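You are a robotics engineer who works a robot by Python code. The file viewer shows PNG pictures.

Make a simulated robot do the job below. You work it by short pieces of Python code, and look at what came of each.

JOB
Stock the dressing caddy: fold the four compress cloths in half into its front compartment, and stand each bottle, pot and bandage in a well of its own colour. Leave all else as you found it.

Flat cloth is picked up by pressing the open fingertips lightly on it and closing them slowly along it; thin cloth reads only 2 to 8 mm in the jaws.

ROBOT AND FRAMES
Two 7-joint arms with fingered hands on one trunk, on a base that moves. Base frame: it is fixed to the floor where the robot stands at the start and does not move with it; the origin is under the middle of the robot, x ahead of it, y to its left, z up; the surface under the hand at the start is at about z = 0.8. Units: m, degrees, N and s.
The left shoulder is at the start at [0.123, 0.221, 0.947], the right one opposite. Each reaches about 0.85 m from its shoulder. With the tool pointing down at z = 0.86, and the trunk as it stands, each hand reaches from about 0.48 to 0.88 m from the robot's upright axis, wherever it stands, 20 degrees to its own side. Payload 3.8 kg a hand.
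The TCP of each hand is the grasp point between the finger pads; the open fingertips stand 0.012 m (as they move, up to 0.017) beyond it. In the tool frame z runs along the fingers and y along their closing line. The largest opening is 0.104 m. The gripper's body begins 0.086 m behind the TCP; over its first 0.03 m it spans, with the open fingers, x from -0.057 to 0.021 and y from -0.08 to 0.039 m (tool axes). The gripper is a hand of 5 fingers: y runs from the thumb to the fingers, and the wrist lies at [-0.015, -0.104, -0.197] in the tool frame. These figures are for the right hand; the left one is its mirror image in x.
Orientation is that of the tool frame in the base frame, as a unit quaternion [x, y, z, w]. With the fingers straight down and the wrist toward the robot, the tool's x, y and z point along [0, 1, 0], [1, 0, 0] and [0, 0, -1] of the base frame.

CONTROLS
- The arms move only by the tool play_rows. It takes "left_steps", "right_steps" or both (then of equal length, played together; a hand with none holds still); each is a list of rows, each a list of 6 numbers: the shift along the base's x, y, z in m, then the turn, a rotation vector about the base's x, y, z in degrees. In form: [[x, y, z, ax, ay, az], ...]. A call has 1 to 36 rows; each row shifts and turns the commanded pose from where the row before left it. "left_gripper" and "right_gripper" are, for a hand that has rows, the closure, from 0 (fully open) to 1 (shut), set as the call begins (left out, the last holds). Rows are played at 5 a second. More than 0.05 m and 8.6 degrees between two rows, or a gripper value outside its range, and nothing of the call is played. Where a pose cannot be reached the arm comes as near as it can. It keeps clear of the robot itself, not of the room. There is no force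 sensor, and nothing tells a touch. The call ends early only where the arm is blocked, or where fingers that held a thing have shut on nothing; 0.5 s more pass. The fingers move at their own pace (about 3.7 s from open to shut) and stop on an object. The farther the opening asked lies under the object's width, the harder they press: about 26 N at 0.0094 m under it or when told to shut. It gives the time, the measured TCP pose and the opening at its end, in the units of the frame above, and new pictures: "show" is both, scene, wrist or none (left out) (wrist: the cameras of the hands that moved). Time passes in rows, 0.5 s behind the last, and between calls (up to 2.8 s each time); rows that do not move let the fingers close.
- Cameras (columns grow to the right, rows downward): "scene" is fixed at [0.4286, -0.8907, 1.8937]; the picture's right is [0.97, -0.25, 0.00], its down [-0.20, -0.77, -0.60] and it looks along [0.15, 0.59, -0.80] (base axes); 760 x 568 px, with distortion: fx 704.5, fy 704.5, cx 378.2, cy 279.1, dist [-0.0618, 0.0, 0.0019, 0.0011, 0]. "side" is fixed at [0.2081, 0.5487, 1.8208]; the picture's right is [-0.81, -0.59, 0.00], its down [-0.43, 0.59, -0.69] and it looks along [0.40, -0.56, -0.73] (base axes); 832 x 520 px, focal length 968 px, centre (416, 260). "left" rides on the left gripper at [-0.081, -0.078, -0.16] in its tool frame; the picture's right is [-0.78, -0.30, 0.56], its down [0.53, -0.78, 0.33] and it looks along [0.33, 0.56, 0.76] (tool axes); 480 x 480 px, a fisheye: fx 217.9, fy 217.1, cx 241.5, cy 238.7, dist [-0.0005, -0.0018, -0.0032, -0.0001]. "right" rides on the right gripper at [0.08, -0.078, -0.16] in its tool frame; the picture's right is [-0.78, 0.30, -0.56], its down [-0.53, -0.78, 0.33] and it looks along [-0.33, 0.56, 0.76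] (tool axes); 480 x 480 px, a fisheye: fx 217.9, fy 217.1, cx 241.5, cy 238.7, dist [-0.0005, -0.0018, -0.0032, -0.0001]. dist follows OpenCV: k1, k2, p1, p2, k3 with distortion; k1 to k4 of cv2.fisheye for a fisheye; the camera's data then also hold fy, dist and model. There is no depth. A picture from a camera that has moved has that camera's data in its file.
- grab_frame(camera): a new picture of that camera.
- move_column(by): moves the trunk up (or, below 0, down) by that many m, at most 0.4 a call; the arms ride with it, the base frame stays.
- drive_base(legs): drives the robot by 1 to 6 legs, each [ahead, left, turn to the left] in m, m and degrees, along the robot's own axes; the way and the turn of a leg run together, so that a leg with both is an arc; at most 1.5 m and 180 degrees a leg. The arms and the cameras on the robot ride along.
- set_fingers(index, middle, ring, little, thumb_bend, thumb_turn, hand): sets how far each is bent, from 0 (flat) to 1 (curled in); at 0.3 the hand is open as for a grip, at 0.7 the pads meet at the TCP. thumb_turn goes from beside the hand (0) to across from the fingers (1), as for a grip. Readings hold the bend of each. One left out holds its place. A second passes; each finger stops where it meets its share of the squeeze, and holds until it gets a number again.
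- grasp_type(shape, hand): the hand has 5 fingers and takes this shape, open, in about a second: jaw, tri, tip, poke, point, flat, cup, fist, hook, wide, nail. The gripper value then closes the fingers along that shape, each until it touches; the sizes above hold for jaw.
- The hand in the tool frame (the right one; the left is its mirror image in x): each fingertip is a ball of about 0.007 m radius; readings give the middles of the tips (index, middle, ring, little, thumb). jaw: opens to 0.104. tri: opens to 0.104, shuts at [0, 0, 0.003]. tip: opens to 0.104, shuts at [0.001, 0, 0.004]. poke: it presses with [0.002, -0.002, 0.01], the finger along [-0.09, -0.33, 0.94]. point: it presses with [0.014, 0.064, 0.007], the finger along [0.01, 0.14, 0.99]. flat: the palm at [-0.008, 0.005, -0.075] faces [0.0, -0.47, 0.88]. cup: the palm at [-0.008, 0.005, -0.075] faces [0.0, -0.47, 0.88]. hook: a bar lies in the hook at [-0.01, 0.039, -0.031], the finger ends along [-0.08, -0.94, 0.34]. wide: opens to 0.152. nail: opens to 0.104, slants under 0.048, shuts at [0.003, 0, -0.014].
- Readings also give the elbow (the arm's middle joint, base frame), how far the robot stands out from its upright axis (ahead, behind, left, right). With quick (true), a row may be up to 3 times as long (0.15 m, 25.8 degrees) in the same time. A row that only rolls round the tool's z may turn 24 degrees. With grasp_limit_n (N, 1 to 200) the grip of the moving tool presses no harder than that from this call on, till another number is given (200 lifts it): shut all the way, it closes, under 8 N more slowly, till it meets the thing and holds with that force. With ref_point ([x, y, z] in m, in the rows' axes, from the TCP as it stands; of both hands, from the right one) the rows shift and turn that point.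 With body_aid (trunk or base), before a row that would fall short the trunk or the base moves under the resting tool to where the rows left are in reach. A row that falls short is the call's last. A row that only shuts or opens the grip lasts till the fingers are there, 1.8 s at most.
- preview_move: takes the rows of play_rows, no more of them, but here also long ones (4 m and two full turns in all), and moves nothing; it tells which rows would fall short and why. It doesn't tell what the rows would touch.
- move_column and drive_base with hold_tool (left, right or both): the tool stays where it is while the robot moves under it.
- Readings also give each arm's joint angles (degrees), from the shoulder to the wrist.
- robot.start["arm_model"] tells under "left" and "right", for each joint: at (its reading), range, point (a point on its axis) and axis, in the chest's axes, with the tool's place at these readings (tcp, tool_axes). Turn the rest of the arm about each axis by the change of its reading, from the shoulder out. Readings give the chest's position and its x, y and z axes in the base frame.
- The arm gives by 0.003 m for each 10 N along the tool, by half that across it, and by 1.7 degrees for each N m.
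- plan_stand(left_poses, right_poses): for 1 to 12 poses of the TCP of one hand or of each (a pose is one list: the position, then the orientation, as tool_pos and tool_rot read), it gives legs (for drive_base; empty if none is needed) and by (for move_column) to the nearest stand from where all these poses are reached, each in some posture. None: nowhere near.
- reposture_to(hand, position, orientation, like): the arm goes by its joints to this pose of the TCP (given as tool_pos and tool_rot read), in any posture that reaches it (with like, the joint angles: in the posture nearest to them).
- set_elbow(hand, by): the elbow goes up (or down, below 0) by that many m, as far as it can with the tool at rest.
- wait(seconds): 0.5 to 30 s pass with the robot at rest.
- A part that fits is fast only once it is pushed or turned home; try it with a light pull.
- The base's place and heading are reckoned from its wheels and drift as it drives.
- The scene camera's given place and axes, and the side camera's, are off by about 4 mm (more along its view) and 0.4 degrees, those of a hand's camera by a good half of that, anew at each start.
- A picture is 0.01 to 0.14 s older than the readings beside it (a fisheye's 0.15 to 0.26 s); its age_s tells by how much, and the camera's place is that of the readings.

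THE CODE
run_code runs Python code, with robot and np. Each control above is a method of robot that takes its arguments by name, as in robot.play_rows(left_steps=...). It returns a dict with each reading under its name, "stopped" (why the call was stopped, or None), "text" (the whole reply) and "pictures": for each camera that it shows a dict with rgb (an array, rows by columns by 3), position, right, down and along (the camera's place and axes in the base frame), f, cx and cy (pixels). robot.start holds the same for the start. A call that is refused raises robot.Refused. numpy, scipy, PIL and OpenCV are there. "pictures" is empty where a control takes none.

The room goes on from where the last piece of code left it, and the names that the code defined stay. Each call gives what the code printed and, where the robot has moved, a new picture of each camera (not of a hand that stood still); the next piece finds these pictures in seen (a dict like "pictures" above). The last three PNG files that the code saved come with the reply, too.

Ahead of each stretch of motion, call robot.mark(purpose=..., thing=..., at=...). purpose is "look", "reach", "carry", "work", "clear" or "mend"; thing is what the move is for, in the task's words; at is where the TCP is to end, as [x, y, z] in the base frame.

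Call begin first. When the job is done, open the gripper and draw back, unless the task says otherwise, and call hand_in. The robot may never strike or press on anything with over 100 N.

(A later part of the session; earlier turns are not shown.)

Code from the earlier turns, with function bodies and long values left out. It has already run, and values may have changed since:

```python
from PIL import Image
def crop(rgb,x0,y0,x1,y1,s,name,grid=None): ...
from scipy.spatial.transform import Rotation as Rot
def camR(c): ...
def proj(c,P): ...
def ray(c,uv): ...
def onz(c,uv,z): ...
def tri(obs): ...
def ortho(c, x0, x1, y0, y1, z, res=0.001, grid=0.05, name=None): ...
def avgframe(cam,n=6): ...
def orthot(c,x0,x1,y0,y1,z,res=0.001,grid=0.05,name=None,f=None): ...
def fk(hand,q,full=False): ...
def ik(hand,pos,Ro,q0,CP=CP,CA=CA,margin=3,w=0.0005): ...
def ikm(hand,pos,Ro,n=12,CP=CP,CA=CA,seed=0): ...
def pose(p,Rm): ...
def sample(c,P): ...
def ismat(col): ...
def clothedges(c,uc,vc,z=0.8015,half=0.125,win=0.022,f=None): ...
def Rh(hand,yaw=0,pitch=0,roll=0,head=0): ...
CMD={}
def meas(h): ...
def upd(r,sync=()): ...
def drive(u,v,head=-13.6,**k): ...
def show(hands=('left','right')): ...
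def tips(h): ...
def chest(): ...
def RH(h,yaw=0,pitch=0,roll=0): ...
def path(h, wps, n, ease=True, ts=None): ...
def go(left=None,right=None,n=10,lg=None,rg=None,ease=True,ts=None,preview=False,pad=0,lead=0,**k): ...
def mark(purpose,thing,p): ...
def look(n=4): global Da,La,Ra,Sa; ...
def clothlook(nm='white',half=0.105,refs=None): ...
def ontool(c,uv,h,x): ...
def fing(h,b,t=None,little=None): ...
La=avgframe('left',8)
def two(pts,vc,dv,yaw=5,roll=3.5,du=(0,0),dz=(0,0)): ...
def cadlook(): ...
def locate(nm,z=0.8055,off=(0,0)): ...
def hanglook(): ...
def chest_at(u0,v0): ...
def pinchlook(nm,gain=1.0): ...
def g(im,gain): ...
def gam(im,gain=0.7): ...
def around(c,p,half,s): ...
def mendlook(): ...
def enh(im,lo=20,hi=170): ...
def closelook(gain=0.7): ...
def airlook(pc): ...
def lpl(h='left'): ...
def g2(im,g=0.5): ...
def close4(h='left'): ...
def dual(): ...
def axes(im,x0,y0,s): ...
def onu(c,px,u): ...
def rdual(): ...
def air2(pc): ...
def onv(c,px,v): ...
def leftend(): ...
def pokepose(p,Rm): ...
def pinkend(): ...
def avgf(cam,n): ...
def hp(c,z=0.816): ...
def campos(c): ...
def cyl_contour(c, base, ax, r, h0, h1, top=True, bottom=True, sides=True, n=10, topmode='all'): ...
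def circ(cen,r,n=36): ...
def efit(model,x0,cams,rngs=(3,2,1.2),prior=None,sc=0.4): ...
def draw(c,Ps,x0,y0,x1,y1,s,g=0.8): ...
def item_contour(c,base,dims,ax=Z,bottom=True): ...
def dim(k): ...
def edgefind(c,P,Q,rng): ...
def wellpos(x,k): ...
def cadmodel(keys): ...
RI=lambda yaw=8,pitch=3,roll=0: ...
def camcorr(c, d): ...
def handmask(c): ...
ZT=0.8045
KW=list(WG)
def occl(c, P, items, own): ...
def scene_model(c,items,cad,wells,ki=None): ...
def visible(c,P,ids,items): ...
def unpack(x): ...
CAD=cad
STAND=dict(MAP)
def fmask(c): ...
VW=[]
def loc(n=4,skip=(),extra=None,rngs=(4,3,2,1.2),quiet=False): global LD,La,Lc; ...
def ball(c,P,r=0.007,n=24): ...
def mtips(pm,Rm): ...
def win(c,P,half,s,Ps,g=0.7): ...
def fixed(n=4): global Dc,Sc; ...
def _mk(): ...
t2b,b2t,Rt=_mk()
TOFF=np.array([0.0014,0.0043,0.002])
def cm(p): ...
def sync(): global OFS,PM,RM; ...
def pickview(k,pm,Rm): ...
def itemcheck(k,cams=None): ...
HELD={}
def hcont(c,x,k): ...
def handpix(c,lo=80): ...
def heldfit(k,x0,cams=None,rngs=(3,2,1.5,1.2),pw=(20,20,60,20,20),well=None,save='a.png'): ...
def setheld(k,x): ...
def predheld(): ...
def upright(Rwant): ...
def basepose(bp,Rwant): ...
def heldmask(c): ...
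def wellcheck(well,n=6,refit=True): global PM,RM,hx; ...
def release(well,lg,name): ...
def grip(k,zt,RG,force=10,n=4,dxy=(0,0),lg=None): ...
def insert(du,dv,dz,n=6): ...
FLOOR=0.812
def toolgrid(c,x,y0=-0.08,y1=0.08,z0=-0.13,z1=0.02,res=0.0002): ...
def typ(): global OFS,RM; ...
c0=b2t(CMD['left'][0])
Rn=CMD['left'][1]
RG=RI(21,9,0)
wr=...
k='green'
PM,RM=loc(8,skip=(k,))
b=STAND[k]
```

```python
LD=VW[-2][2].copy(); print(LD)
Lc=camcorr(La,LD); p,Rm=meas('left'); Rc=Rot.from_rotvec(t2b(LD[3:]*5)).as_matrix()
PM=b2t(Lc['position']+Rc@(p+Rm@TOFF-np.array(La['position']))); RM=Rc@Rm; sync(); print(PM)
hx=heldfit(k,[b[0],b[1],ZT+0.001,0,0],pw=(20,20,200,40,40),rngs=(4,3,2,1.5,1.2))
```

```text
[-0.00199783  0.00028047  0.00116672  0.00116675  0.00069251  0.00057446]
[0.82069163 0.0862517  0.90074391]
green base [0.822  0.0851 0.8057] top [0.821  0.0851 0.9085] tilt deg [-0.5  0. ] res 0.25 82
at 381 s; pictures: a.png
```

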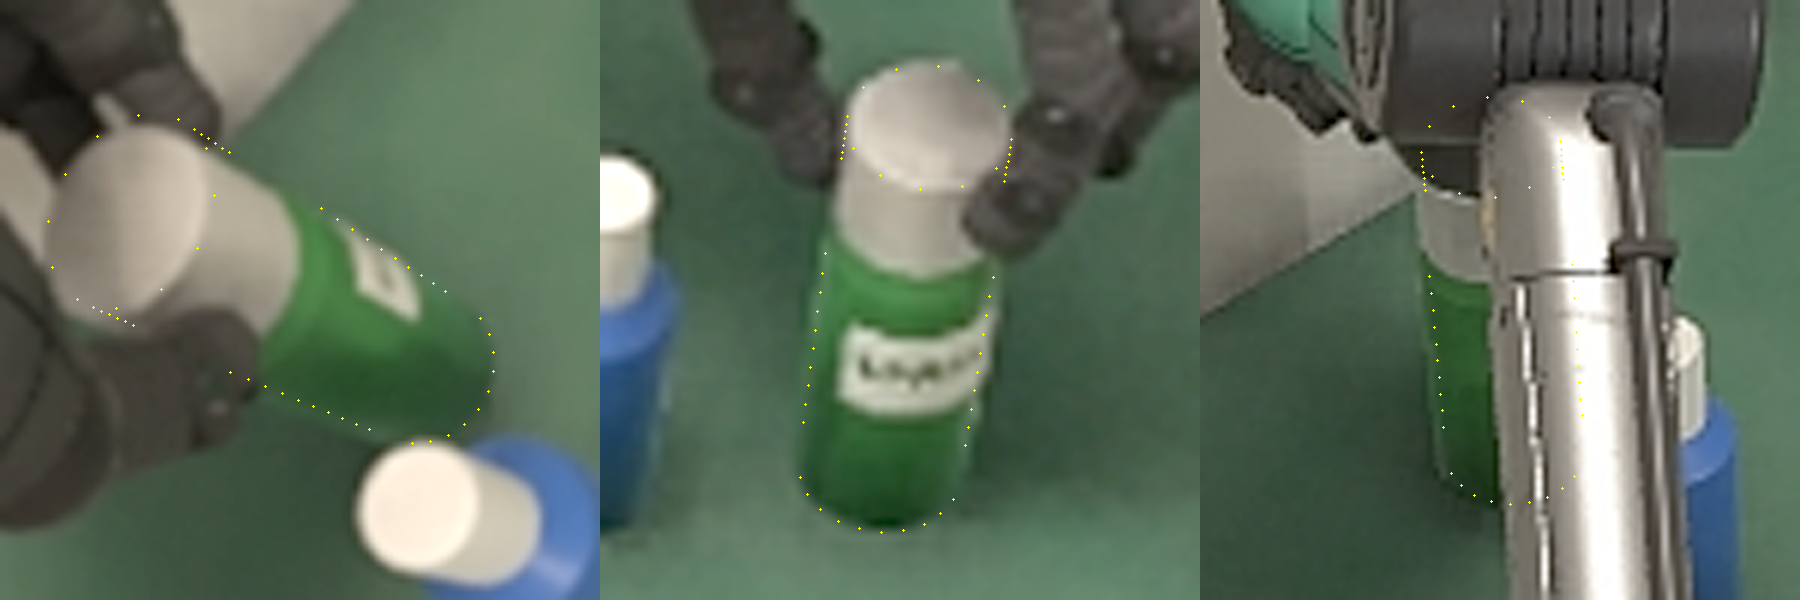

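```python
setheld(k,hx); HM=heldmask(Lc); del STAND[k]
RW=RI(12,9,0); w=wellpos(CAD,'green'); b=hx[:3]; c0=b2t(CMD['left'][0])
wp0=(c0+[-0.001,0.003,0.016],RG)
typ(); LD=np.r_[-0.0015,0.0002,0.003,np.radians([0.1,0.55,0.1])/5]
wps=[wp0,basepose([0.803,0.116,0.848],RG),basepose([0.755,0.137,0.864],RI(18,9,0)),basepose([0.66,0.126,0.870],RW),basepose([w[0]+0.007,w[1],0.863],RW),basepose([w[0],w[1],0.8445],RW)]
mark('carry','green bottle',basepose([w[0],w[1],FLOOR],RW)[0])
go(left=wps,n=19,pad=2); show(('left',))
wellcheck('green',n=10,refit=False)
```

```text
left t-pos [0.5869 0.1178 0.938 ] err mm [ 0.7  0.3 -0.7] rot err [ 0.1  -0.15  0.14] w 0.0212 bend [0.62, 0.62, 1.0, 1.0, 0.61, 1.0] q [124.1, 40.7, -72.2, 114.5, 67.4, -87.1, 59.8]
fit 0.19 389 cam [-2.6 -1.   2.1] [0.29 0.5  0.13] TCP in map [0.5875 0.1183 0.938 ] map-told [0.7 0.5 0. ]
green base [0.5877 0.1181 0.8421] top [0.5873 0.1188 0.9449] tilt deg [-0.2  0.4] res 0.29 85
  vs carried pose mm [-0.8  0.3 -0.9] deg [0.  0.7] | base-well mm [-0.6  0.2  4.9]
at 386 s; pictures: scene, left, side, a.png
```

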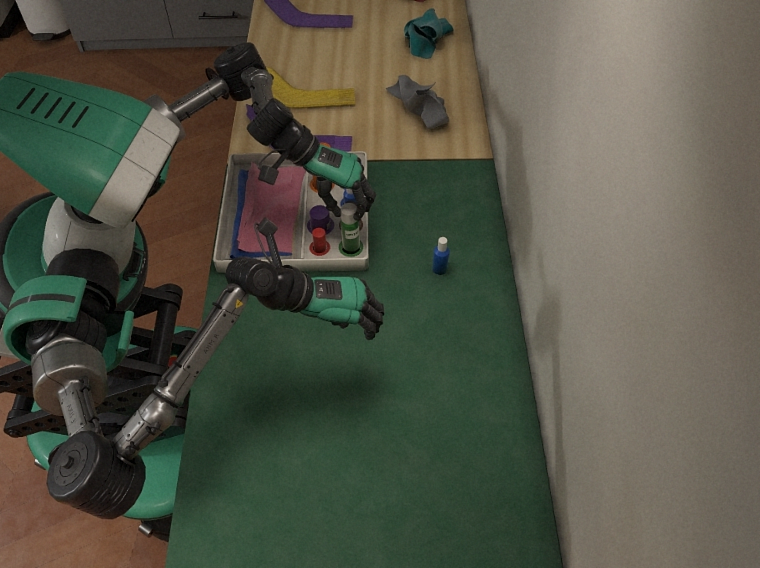

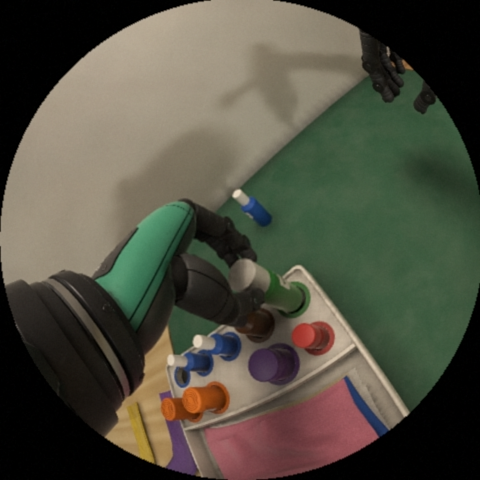

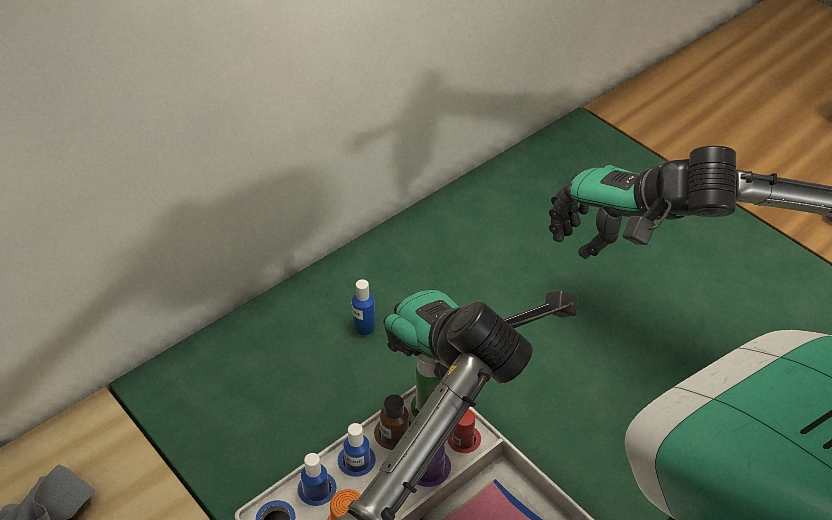

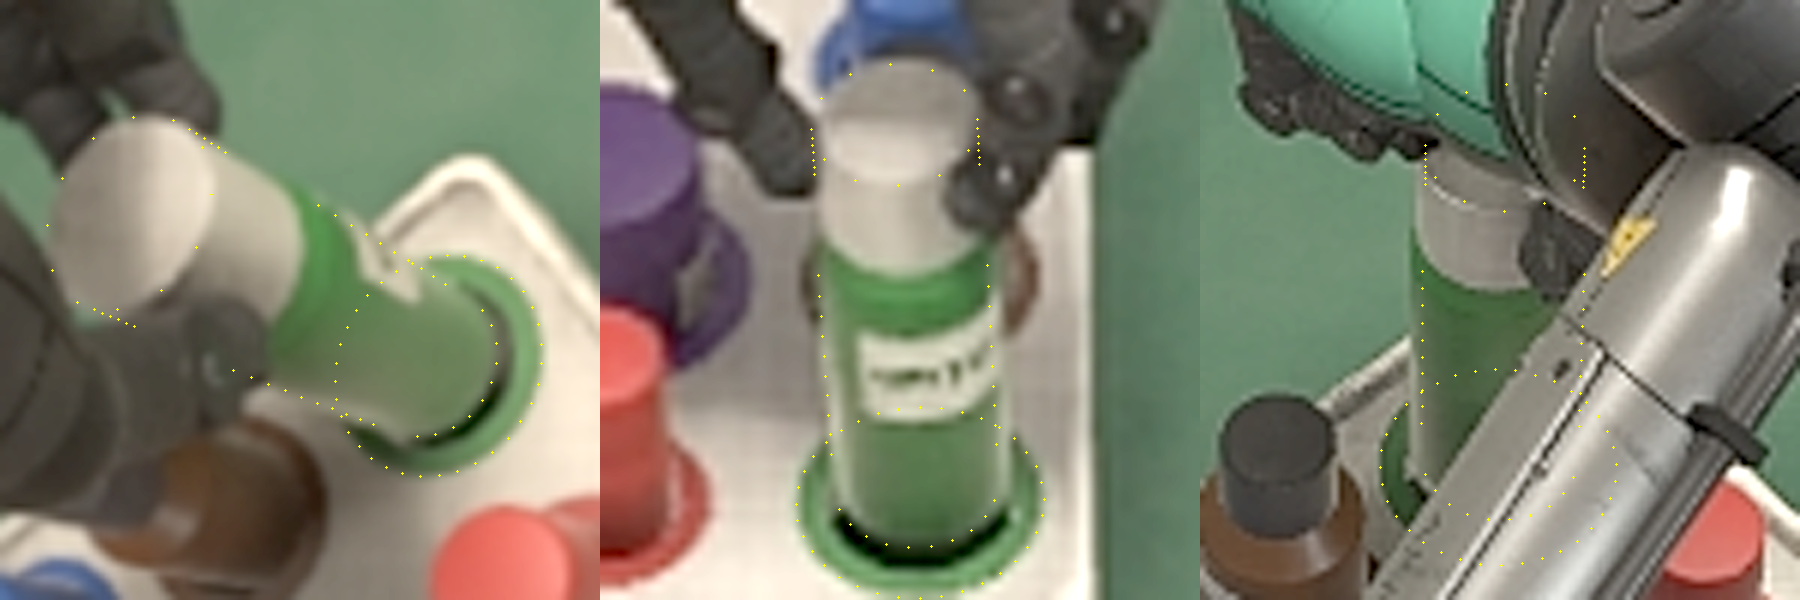

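```python
show(('left',)); print(HELD['k'], b2t(CMD['left'][0]).round(4))
wellcheck('green',n=8,refit=False)
```

```text
left t-pos [0.5869 0.1178 0.938 ] err mm [ 0.7  0.3 -0.7] rot err [ 0.1  -0.15  0.14] w 0.0212 bend [0.62, 0.62, 1.0, 1.0, 0.61, 1.0] q [124.1, 40.7, -72.2, 114.5, 67.4, -87.1, 59.8]
green [0.5862 0.1175 0.9387]
fit 0.2 386 cam [-2.7 -1.   2. ] [0.3  0.48 0.13] TCP in map [0.5875 0.1183 0.938 ] map-told [0.7 0.5 0. ]
green base [0.5878 0.1181 0.842 ] top [0.5873 0.1188 0.9448] tilt deg [-0.3  0.4] res 0.31 85
  vs carried pose mm [-0.8  0.2 -1. ] deg [-0.   0.8] | base-well mm [-0.6  0.2  4.9]
at 386 s; pictures: a.png
```

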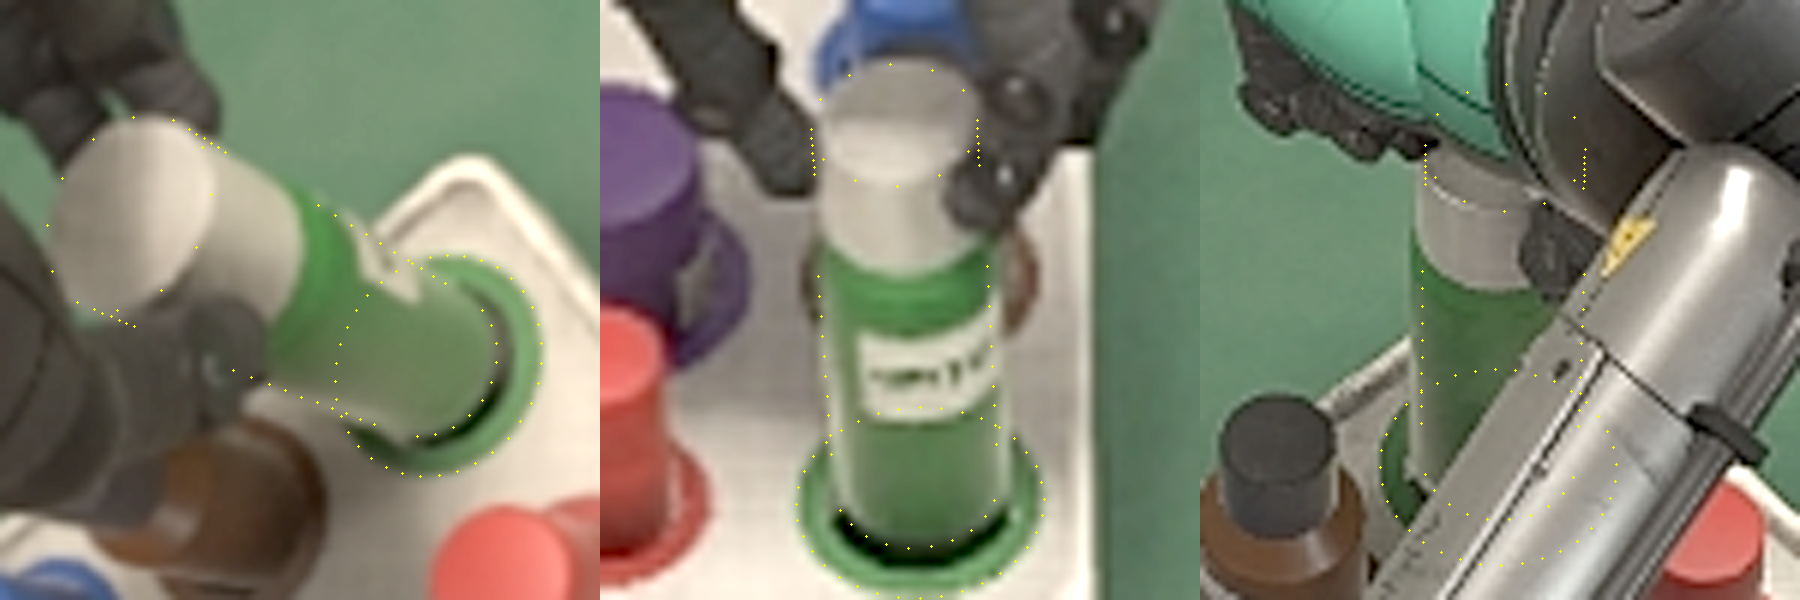

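```python
insert(0.0002,-0.0003,0.0325)
wellcheck('green',n=6,refit=False); print(mtips(PM,RM).round(4))
```

```text
left t-pos [0.5871 0.1172 0.9074] err mm [0.7 0.  1.2] rot err [ 0.02 -0.39  0.13] w 0.0212 bend [0.63, 0.61, 1.0, 1.0, 0.61, 1.0] q [120.7, 42.0, -73.8, 117.4, 63.7, -85.0, 61.7]
fit 0.24 347 cam [-2.3 -0.3  3.4] [0.26 0.56 0.14] TCP in map [0.5879 0.1183 0.9086] map-told [0.9 1.  1.2]
green base [0.5919 0.1185 0.8129] top [0.5879 0.119  0.9156] tilt deg [-2.3  0.3] res 0.33 78
  vs carried pose mm [ 2.7  0.9 -0.6] deg [-1.8  0.5] | base-well mm [  3.5   0.7 -24.2]
[[0.6023 0.1062 0.9064]
 [0.6071 0.123  0.9075]
 [0.5785 0.1451 0.974 ]
 [0.58   0.1572 0.9769]
 [0.568  0.122  0.9021]]
at 387 s; pictures: scene, left, side, a.png
```

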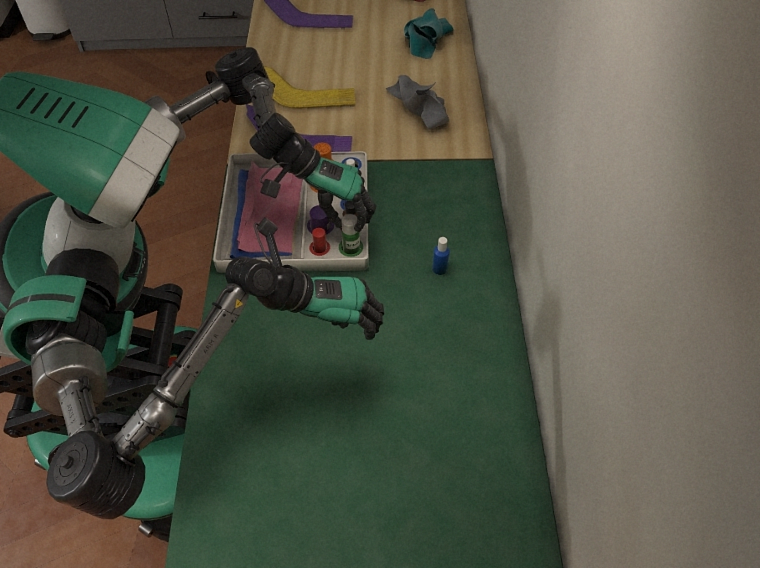

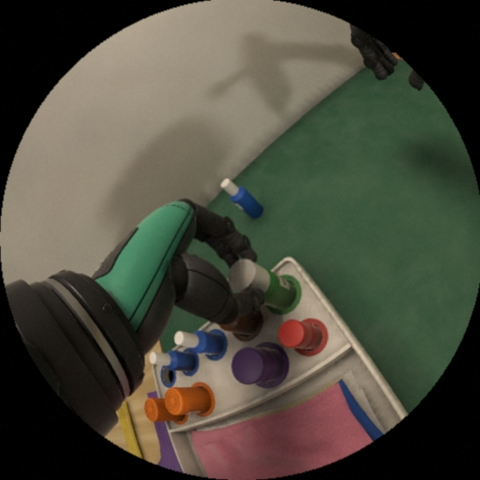

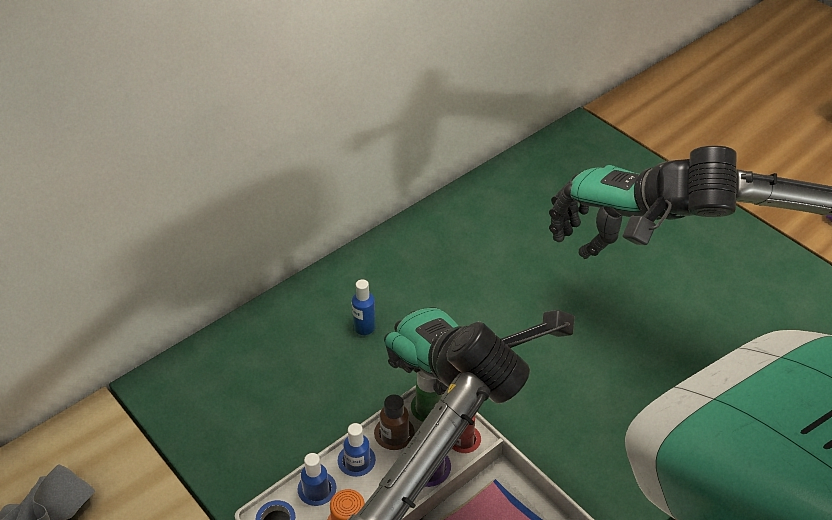

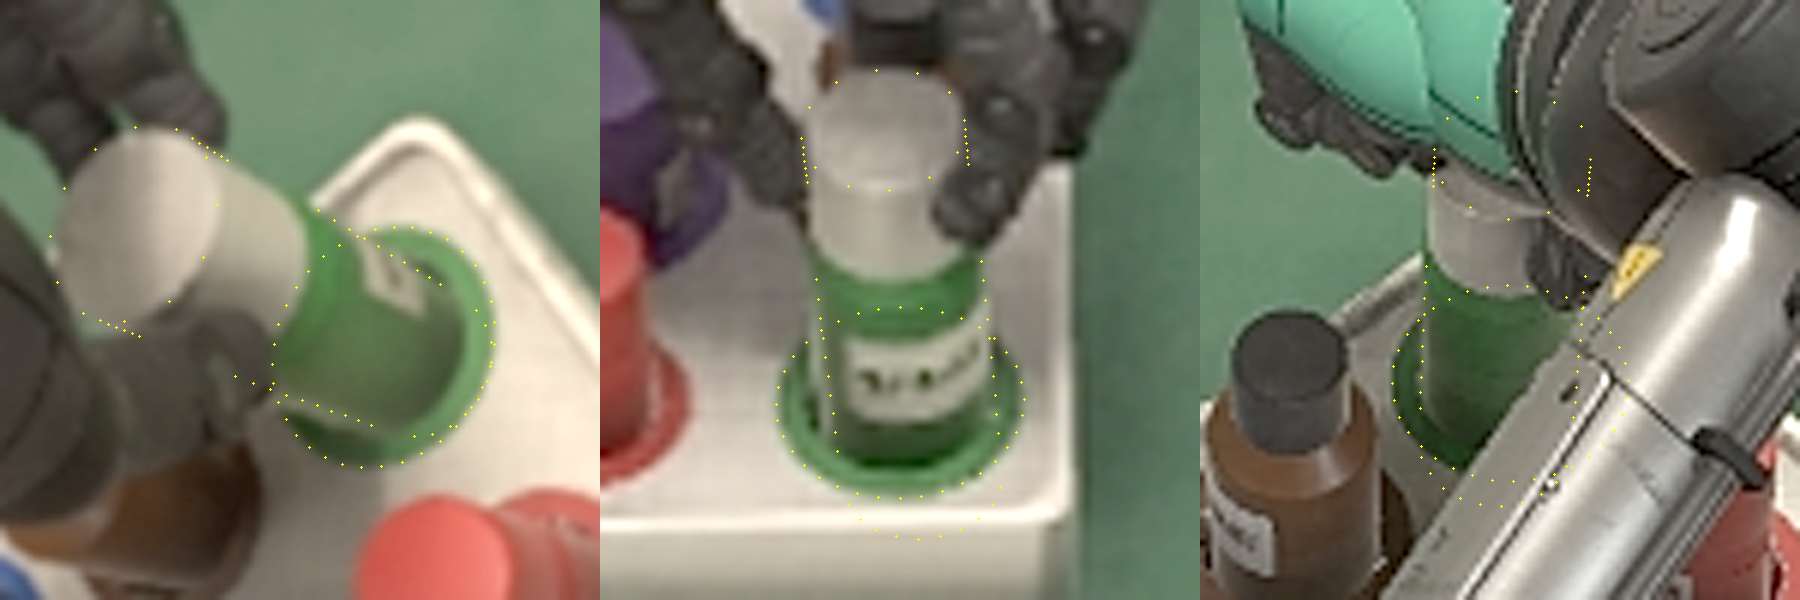

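```python
release('green',0.58,'green bottle')
OFS=np.array([0.002,0.0014,0.0003]); k='blue3'; b=STAND[k]; c0=b2t(CMD['left'][0]); Rn=CMD['left'][1]
RG=RI(14,4,0)
wr=[(c0+[0,0,0.024],Rn),(c0+[0.025,-0.004,0.040],Rn),(cm([0.69,0.098,0.942]),RG),(cm([b[0]-0.018,b[1]+0.004,0.926]),RG),(cm([b[0],b[1],0.912]),RG)]
mark('reach','blue bottle',cm([b[0],b[1],0.886]))
go(left=wr,n=14,pad=2)
show(('left',)); PM,RM=loc(8); sync(); pickview(k,PM,RM); itemcheck(k); itemcheck('green'); print(mtips(PM,RM).round(4))
```

```text
released w 0.042
left t-pos [0.7606 0.0825 0.9107] err mm [ 0.2 -0.2 -1. ] rot err [-0.02 -0.01 -0.08] w 0.042 bend [0.53, 0.53, 0.95, 0.96, 0.54, 1.0] q [121.4, 15.7, -75.6, 62.9, 67.2, -73.6, 33.3]
fit 0.18 164 cam [-6.9 -1.6  2.2] [ 0.46 -0.72 -0.16] TCP in map [0.7605 0.0821 0.9131] map-told [-0.1 -0.4  2.4]
  blue3 left [-0.1 -0. ] 0.28 55 |  blue3 scene [-0.5 -0.2] 0.25 56 |  blue3 side [-0.5  0.1] 0.31 41 |
  green left [0.  0.3] 0.25 35 |  green scene [1.3 1.4] 0.3 52 |  green side [1.1 1.1] 0.21 49 |
[[0.7863 0.067  0.9111]
 [0.7901 0.0827 0.9113]
 [0.7553 0.1088 0.9673]
 [0.757  0.1204 0.9742]
 [0.7319 0.0895 0.9076]]
at 392 s; pictures: scene, left, side, a.png
```

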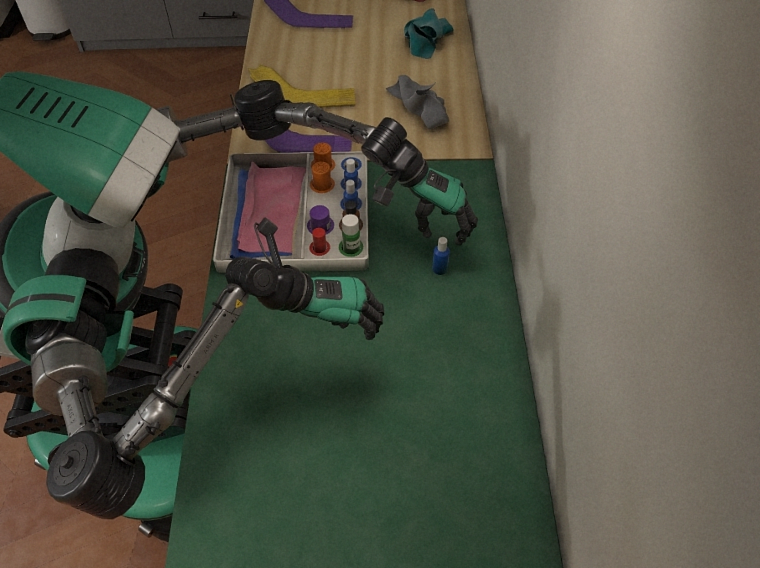

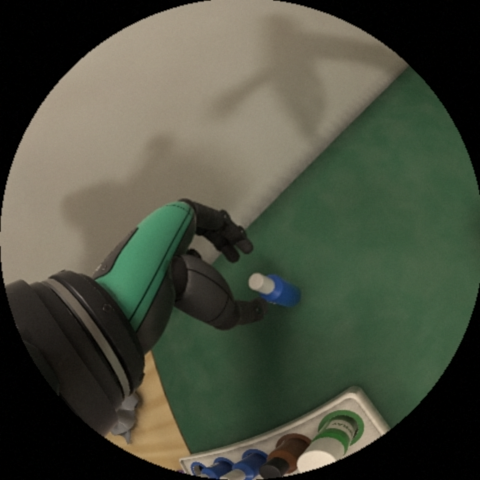

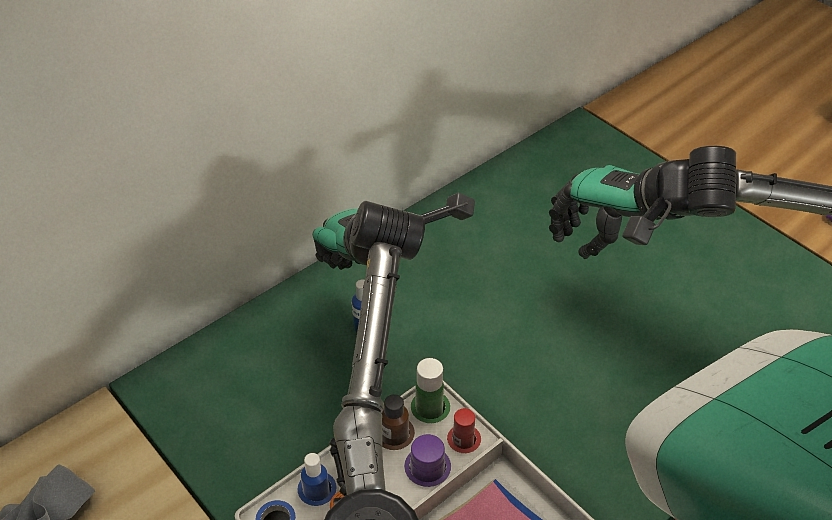

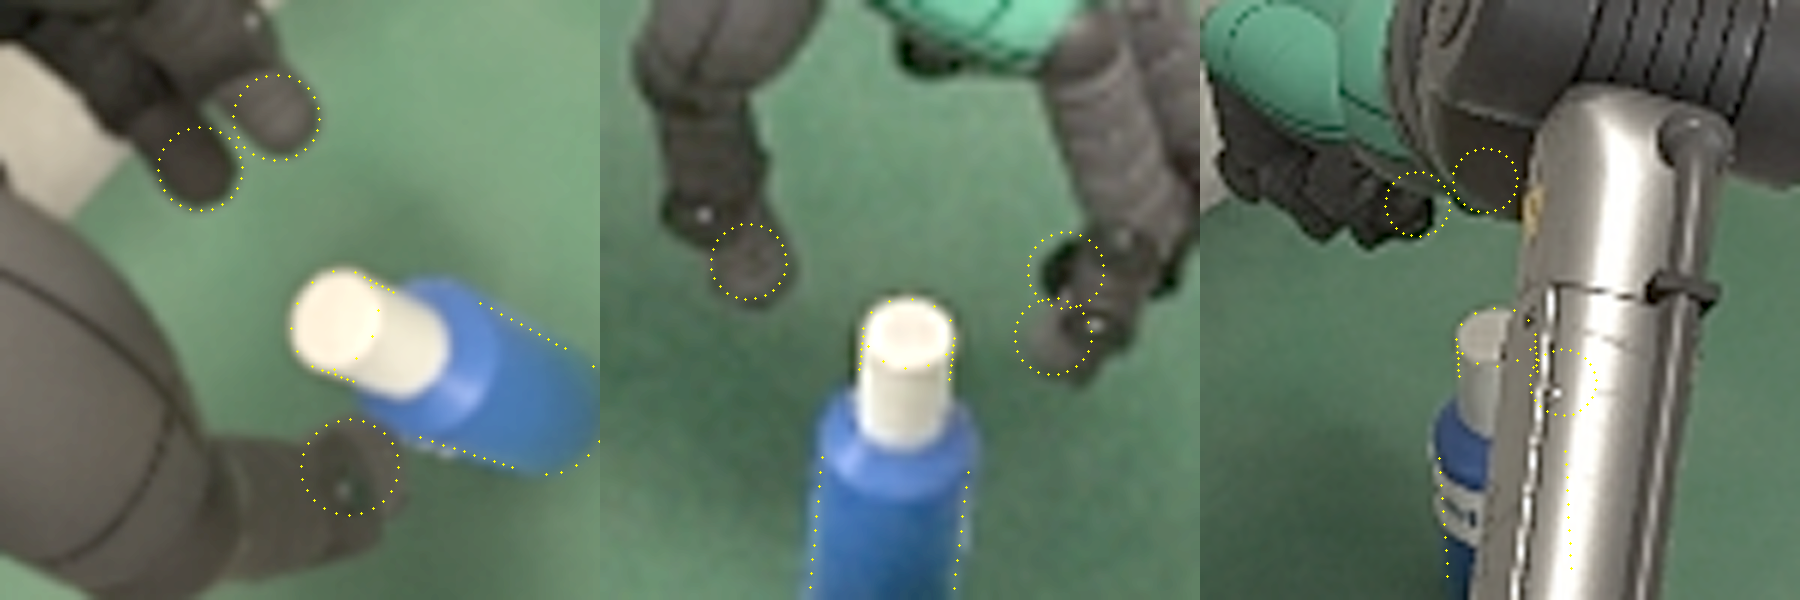

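```python
k='blue3'; OFS=np.array([0.0022,0.0008,-0.0005])
grip(k,0.886,RG,force=10,n=4,dxy=(0.0008,0.0),lg=0.70)
LD=np.r_[-0.0013,-0.0002,0.0022,np.radians([0.2,0.45,0.12])/5]
La=avgframe('left',8); La['mask']=fmask(La); Lc=camcorr(La,LD); p,Rm=meas('left'); Rc=Rot.from_rotvec(t2b(LD[3:]*5)).as_matrix()
PM=b2t(Lc['position']+Rc@(p+Rm@TOFF-np.array(La['position']))); RM=Rc@Rm; sync(); print(PM); fixed(8); b=STAND[k]
hx=heldfit(k,[b[0],b[1],ZT+0.001,0,0],pw=(20,20,200,40,40),rngs=(4,3,2,1.5,1.2)); print(mtips(PM,RM).round(4))
```

```text
left t-pos [0.7617 0.0829 0.8858] err mm [ 0.6 -0.3 -0.7] rot err [-0.02 -0.    0.02] w 0.0093 bend [0.68, 0.67, 0.99, 1.0, 0.66, 1.0] q [118.9, 16.8, -76.2, 65.1, 65.4, -71.9, 34.7]
[[-0.0092, 0.0102, 0.0035], [0.0094, 0.0112, 0.0024], [0.0249, -0.0073, -0.0607], [0.0359, -0.0072, -0.0671], [0.0007, -0.0133, 0.0031]]
[0.76364746 0.08378535 0.88564377]
blue3 base [0.7625 0.084  0.8057] top [0.7647 0.0829 0.8936] tilt deg [ 1.4 -0.7] res 0.19 85
[[0.7715 0.0724 0.8828]
 [0.7769 0.0902 0.8839]
 [0.7589 0.1105 0.9458]
 [0.7612 0.1213 0.9522]
 [0.7511 0.0876 0.8817]]
at 395 s; pictures: scene, left, side, a.png
```

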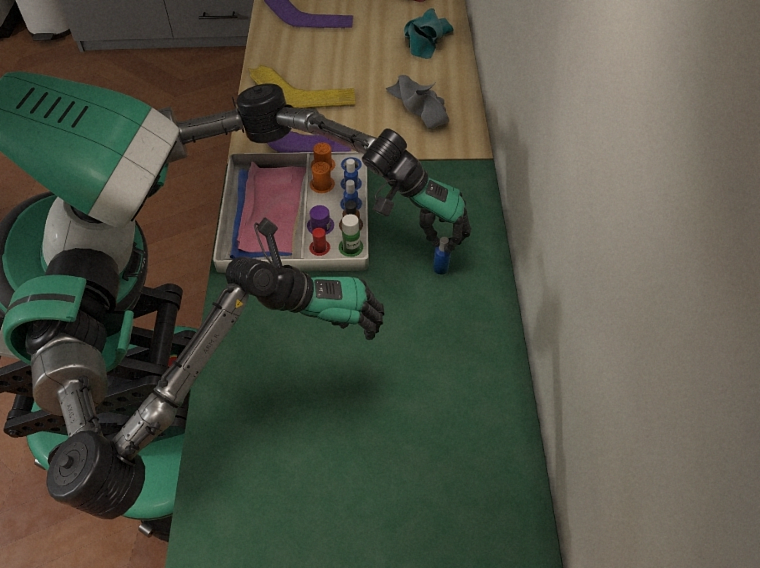

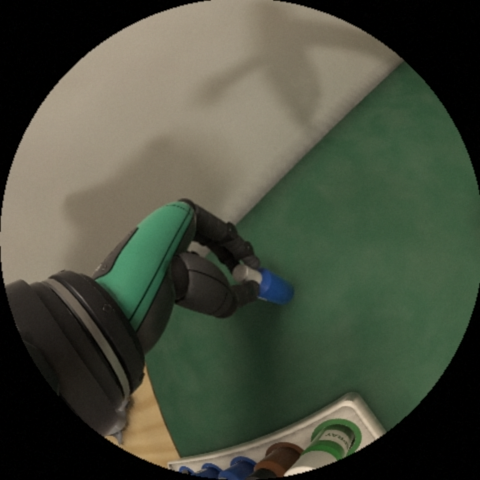

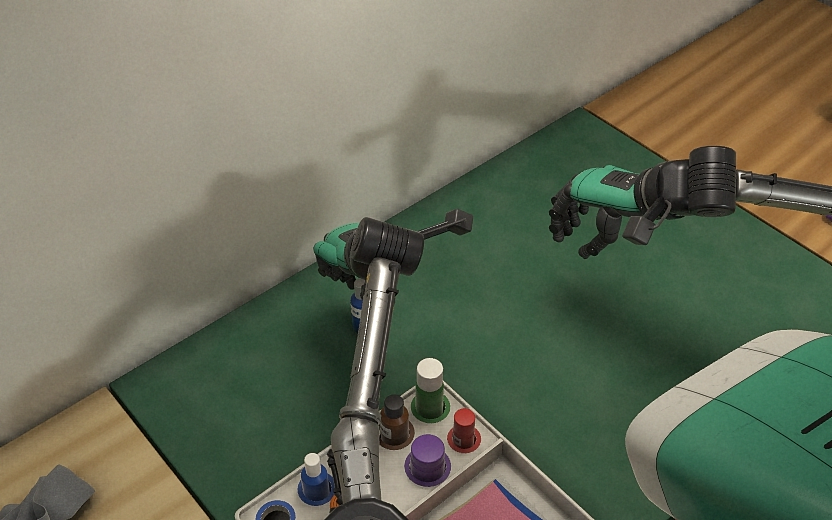

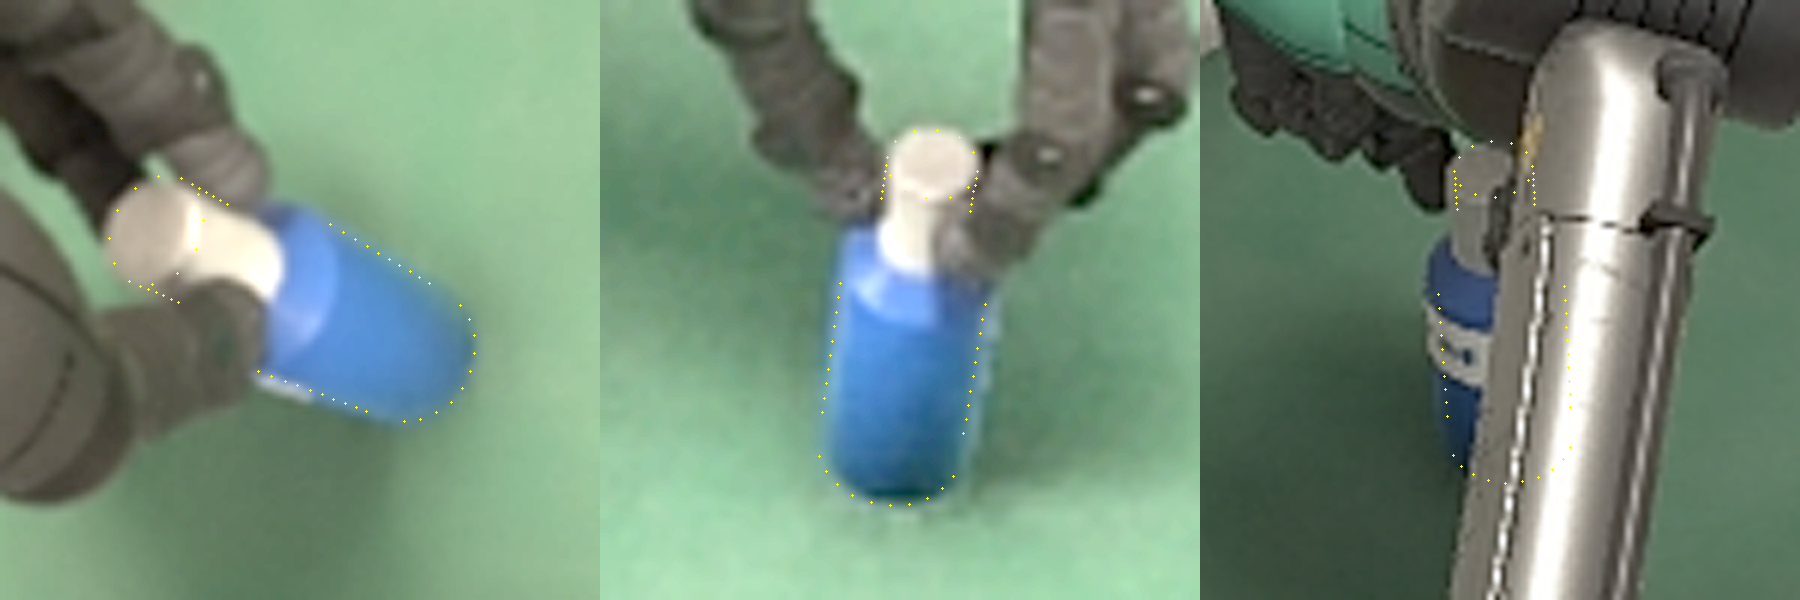

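```python
hx2=hx.copy(); hx2[3:]*=0.5
setheld(k,hx2); HM=heldmask(Lc); del STAND[k]
RW=RI(4,4,0); w=wellpos(CAD,'blueC'); b=hx[:3]; c0=b2t(CMD['left'][0])
wp0=(c0+[-0.001,0.003,0.017],RG)
typ(); LD=np.r_[-0.001,0.0004,0.0035,np.radians([0.0,0.65,0.05])/5]
wps=[wp0,basepose([0.738,0.15,0.856],RI(12,4,0)),basepose([0.675,0.295,0.872],RI(6,4,0)),basepose([0.628,0.342,0.871],RW),basepose([w[0]+0.006,w[1],0.862],RW),basepose([w[0],w[1],0.8445],RW)]
mark('carry','blue bottle',basepose([w[0],w[1],FLOOR],RW)[0])
go(left=wps,n=21,pad=2); show(('left',))
wellcheck('blueC',n=10,refit=False)
```

```text
left t-pos [0.588  0.35   0.9234] err mm [ 0.6  0.4 -0.3] rot err [0.05 0.13 0.01] w 0.0078 bend [0.68, 0.67, 1.0, 1.0, 0.67, 1.0] q [118.0, 74.4, -66.9, 115.3, 78.3, -80.6, 36.2]
fit 0.22 377 cam [-3.3 -1.   2.9] [0.26 0.03 0.11] TCP in map [0.589  0.3509 0.9249] map-told [1.  1.  1.5]
blue3 base [0.594  0.3525 0.8408] top [0.5925 0.3536 0.9287] tilt deg [-1.   0.7] res 0.29 77
  vs carried pose mm [ 4.5  1.6 -4.2] deg [-0.5  1. ] | base-well mm [5.1 1.9 3.6]
at 400 s; pictures: scene, left, side, a.png
```

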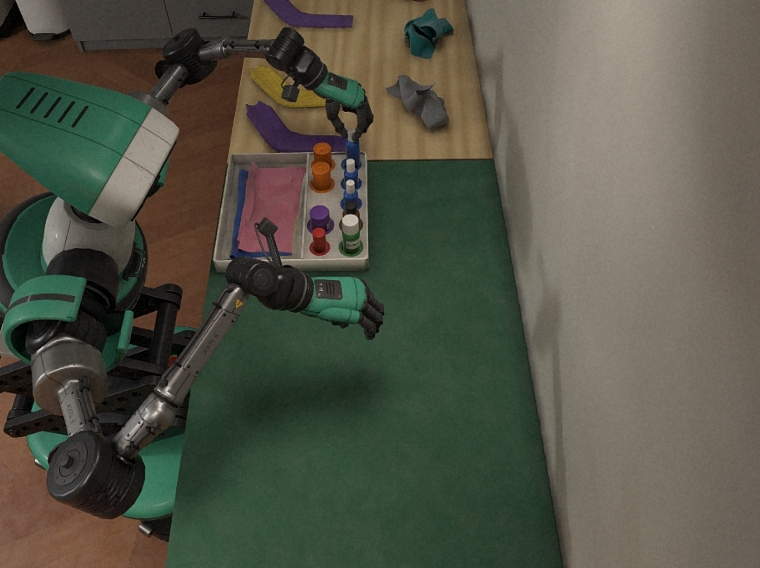

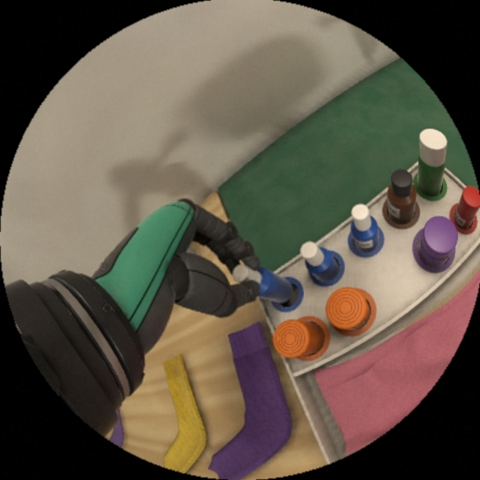

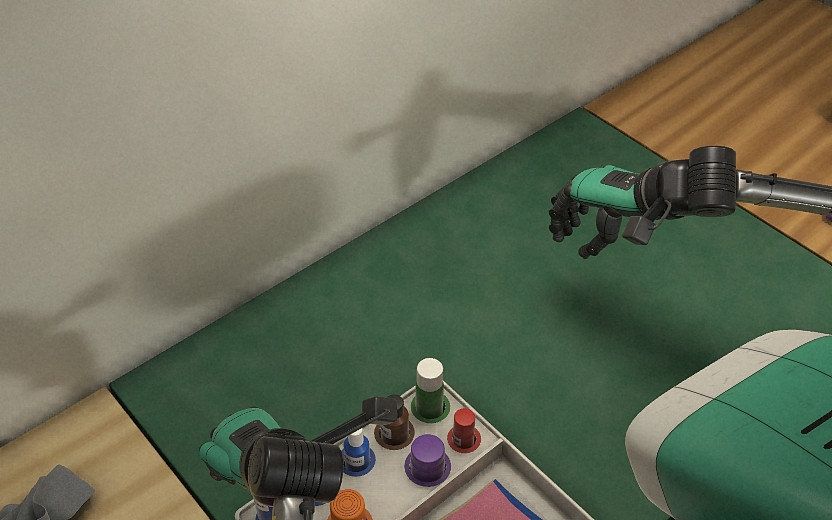

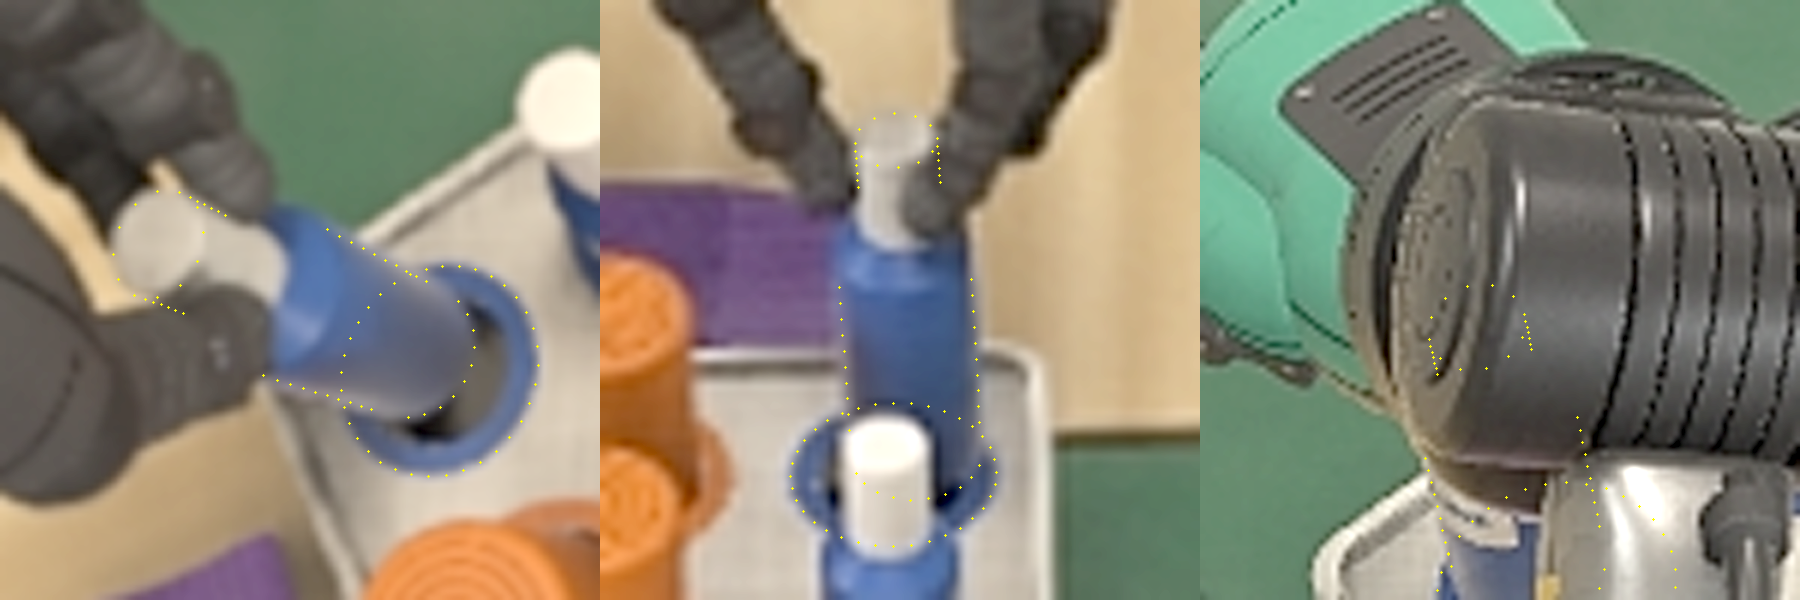

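```python
fixed(16)
S0=dict(STAND); off={'blue1':(0.6,-1.3),'purple':(0.3,0.5),'orange1':(0.2,0.5),'blue2':(0.3,0.5),'red':(1.0,0.3),'orange2':(0.6,1.7),'brown':(0.9,-1.9),'green':(1.2,1.2)}
for kk,o in off.items(): STAND[kk]=S0[kk]+[o[0]/1000,o[1]/1000,0]
for skip in ((),tuple(STAND)):
    LD=np.r_[-0.001,0.0004,0.0035,np.radians([0.0,0.65,0.05])/5]
    PM,RM=loc(12,skip=skip,extra=lambda c:HM)
    Lc['mask']=fmask(La); x0=predheld(); hx=heldfit('blue3',x0,rngs=(3,2,1.5,1.2),pw=(100,100,300,200,200),well='blueC'); print('  base-well',((hx[:3]-wellpos(CAD,'blueC'))*1000).round(1),'pred',((x0[:3]-wellpos(CAD,'blueC'))*1000).round(1))
TP=mtips(PM,RM)[[0,1,4]]; x0=predheld()
Ps=np.vstack([ball(Sc,t) for t in TP]+[hcont(Sc,x0,'blue3')[0],circ(wellpos(CAD,'blueC'),0.0223)[0]])
Image.fromarray(win(Sc,x0[:3]+[0,0,0.045],32,14,Ps)).save('b.png')
P,Q,ids=scene_model(Lc,STAND,CAD,KW); Image.fromarray(win(Lc,wellpos(CAD,'blueB'),150,4,P[visible(Lc,P,ids,STAND)])).save('c.png')
```

```text
fit 0.16 397 cam [-1.1  0.3  3.5] [-0.01  0.55  0.07] TCP in map [0.5898 0.3515 0.9243] map-told [1.9 1.5 0.9]
blue3 base [0.5941 0.3524 0.8415] top [0.5926 0.3537 0.9295] tilt deg [-1.   0.9] res 0.33 78
  base-well [5.2 1.7 4.3] pred [0.7 0.4 7.2]
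fit 0.08 163 cam [-0.4  0.6  3.6] [-0.08  0.7   0.07] TCP in map [0.5901 0.3516 0.924 ] map-told [2.1 1.6 0.6]
blue3 base [0.594  0.3523 0.8415] top [0.5927 0.3536 0.9295] tilt deg [-0.9  0.8] res 0.3 77
  base-well [5.1 1.7 4.4] pred [0.8 0.4 6.9]
at 400 s; pictures: a.png, b.png, c.png
```

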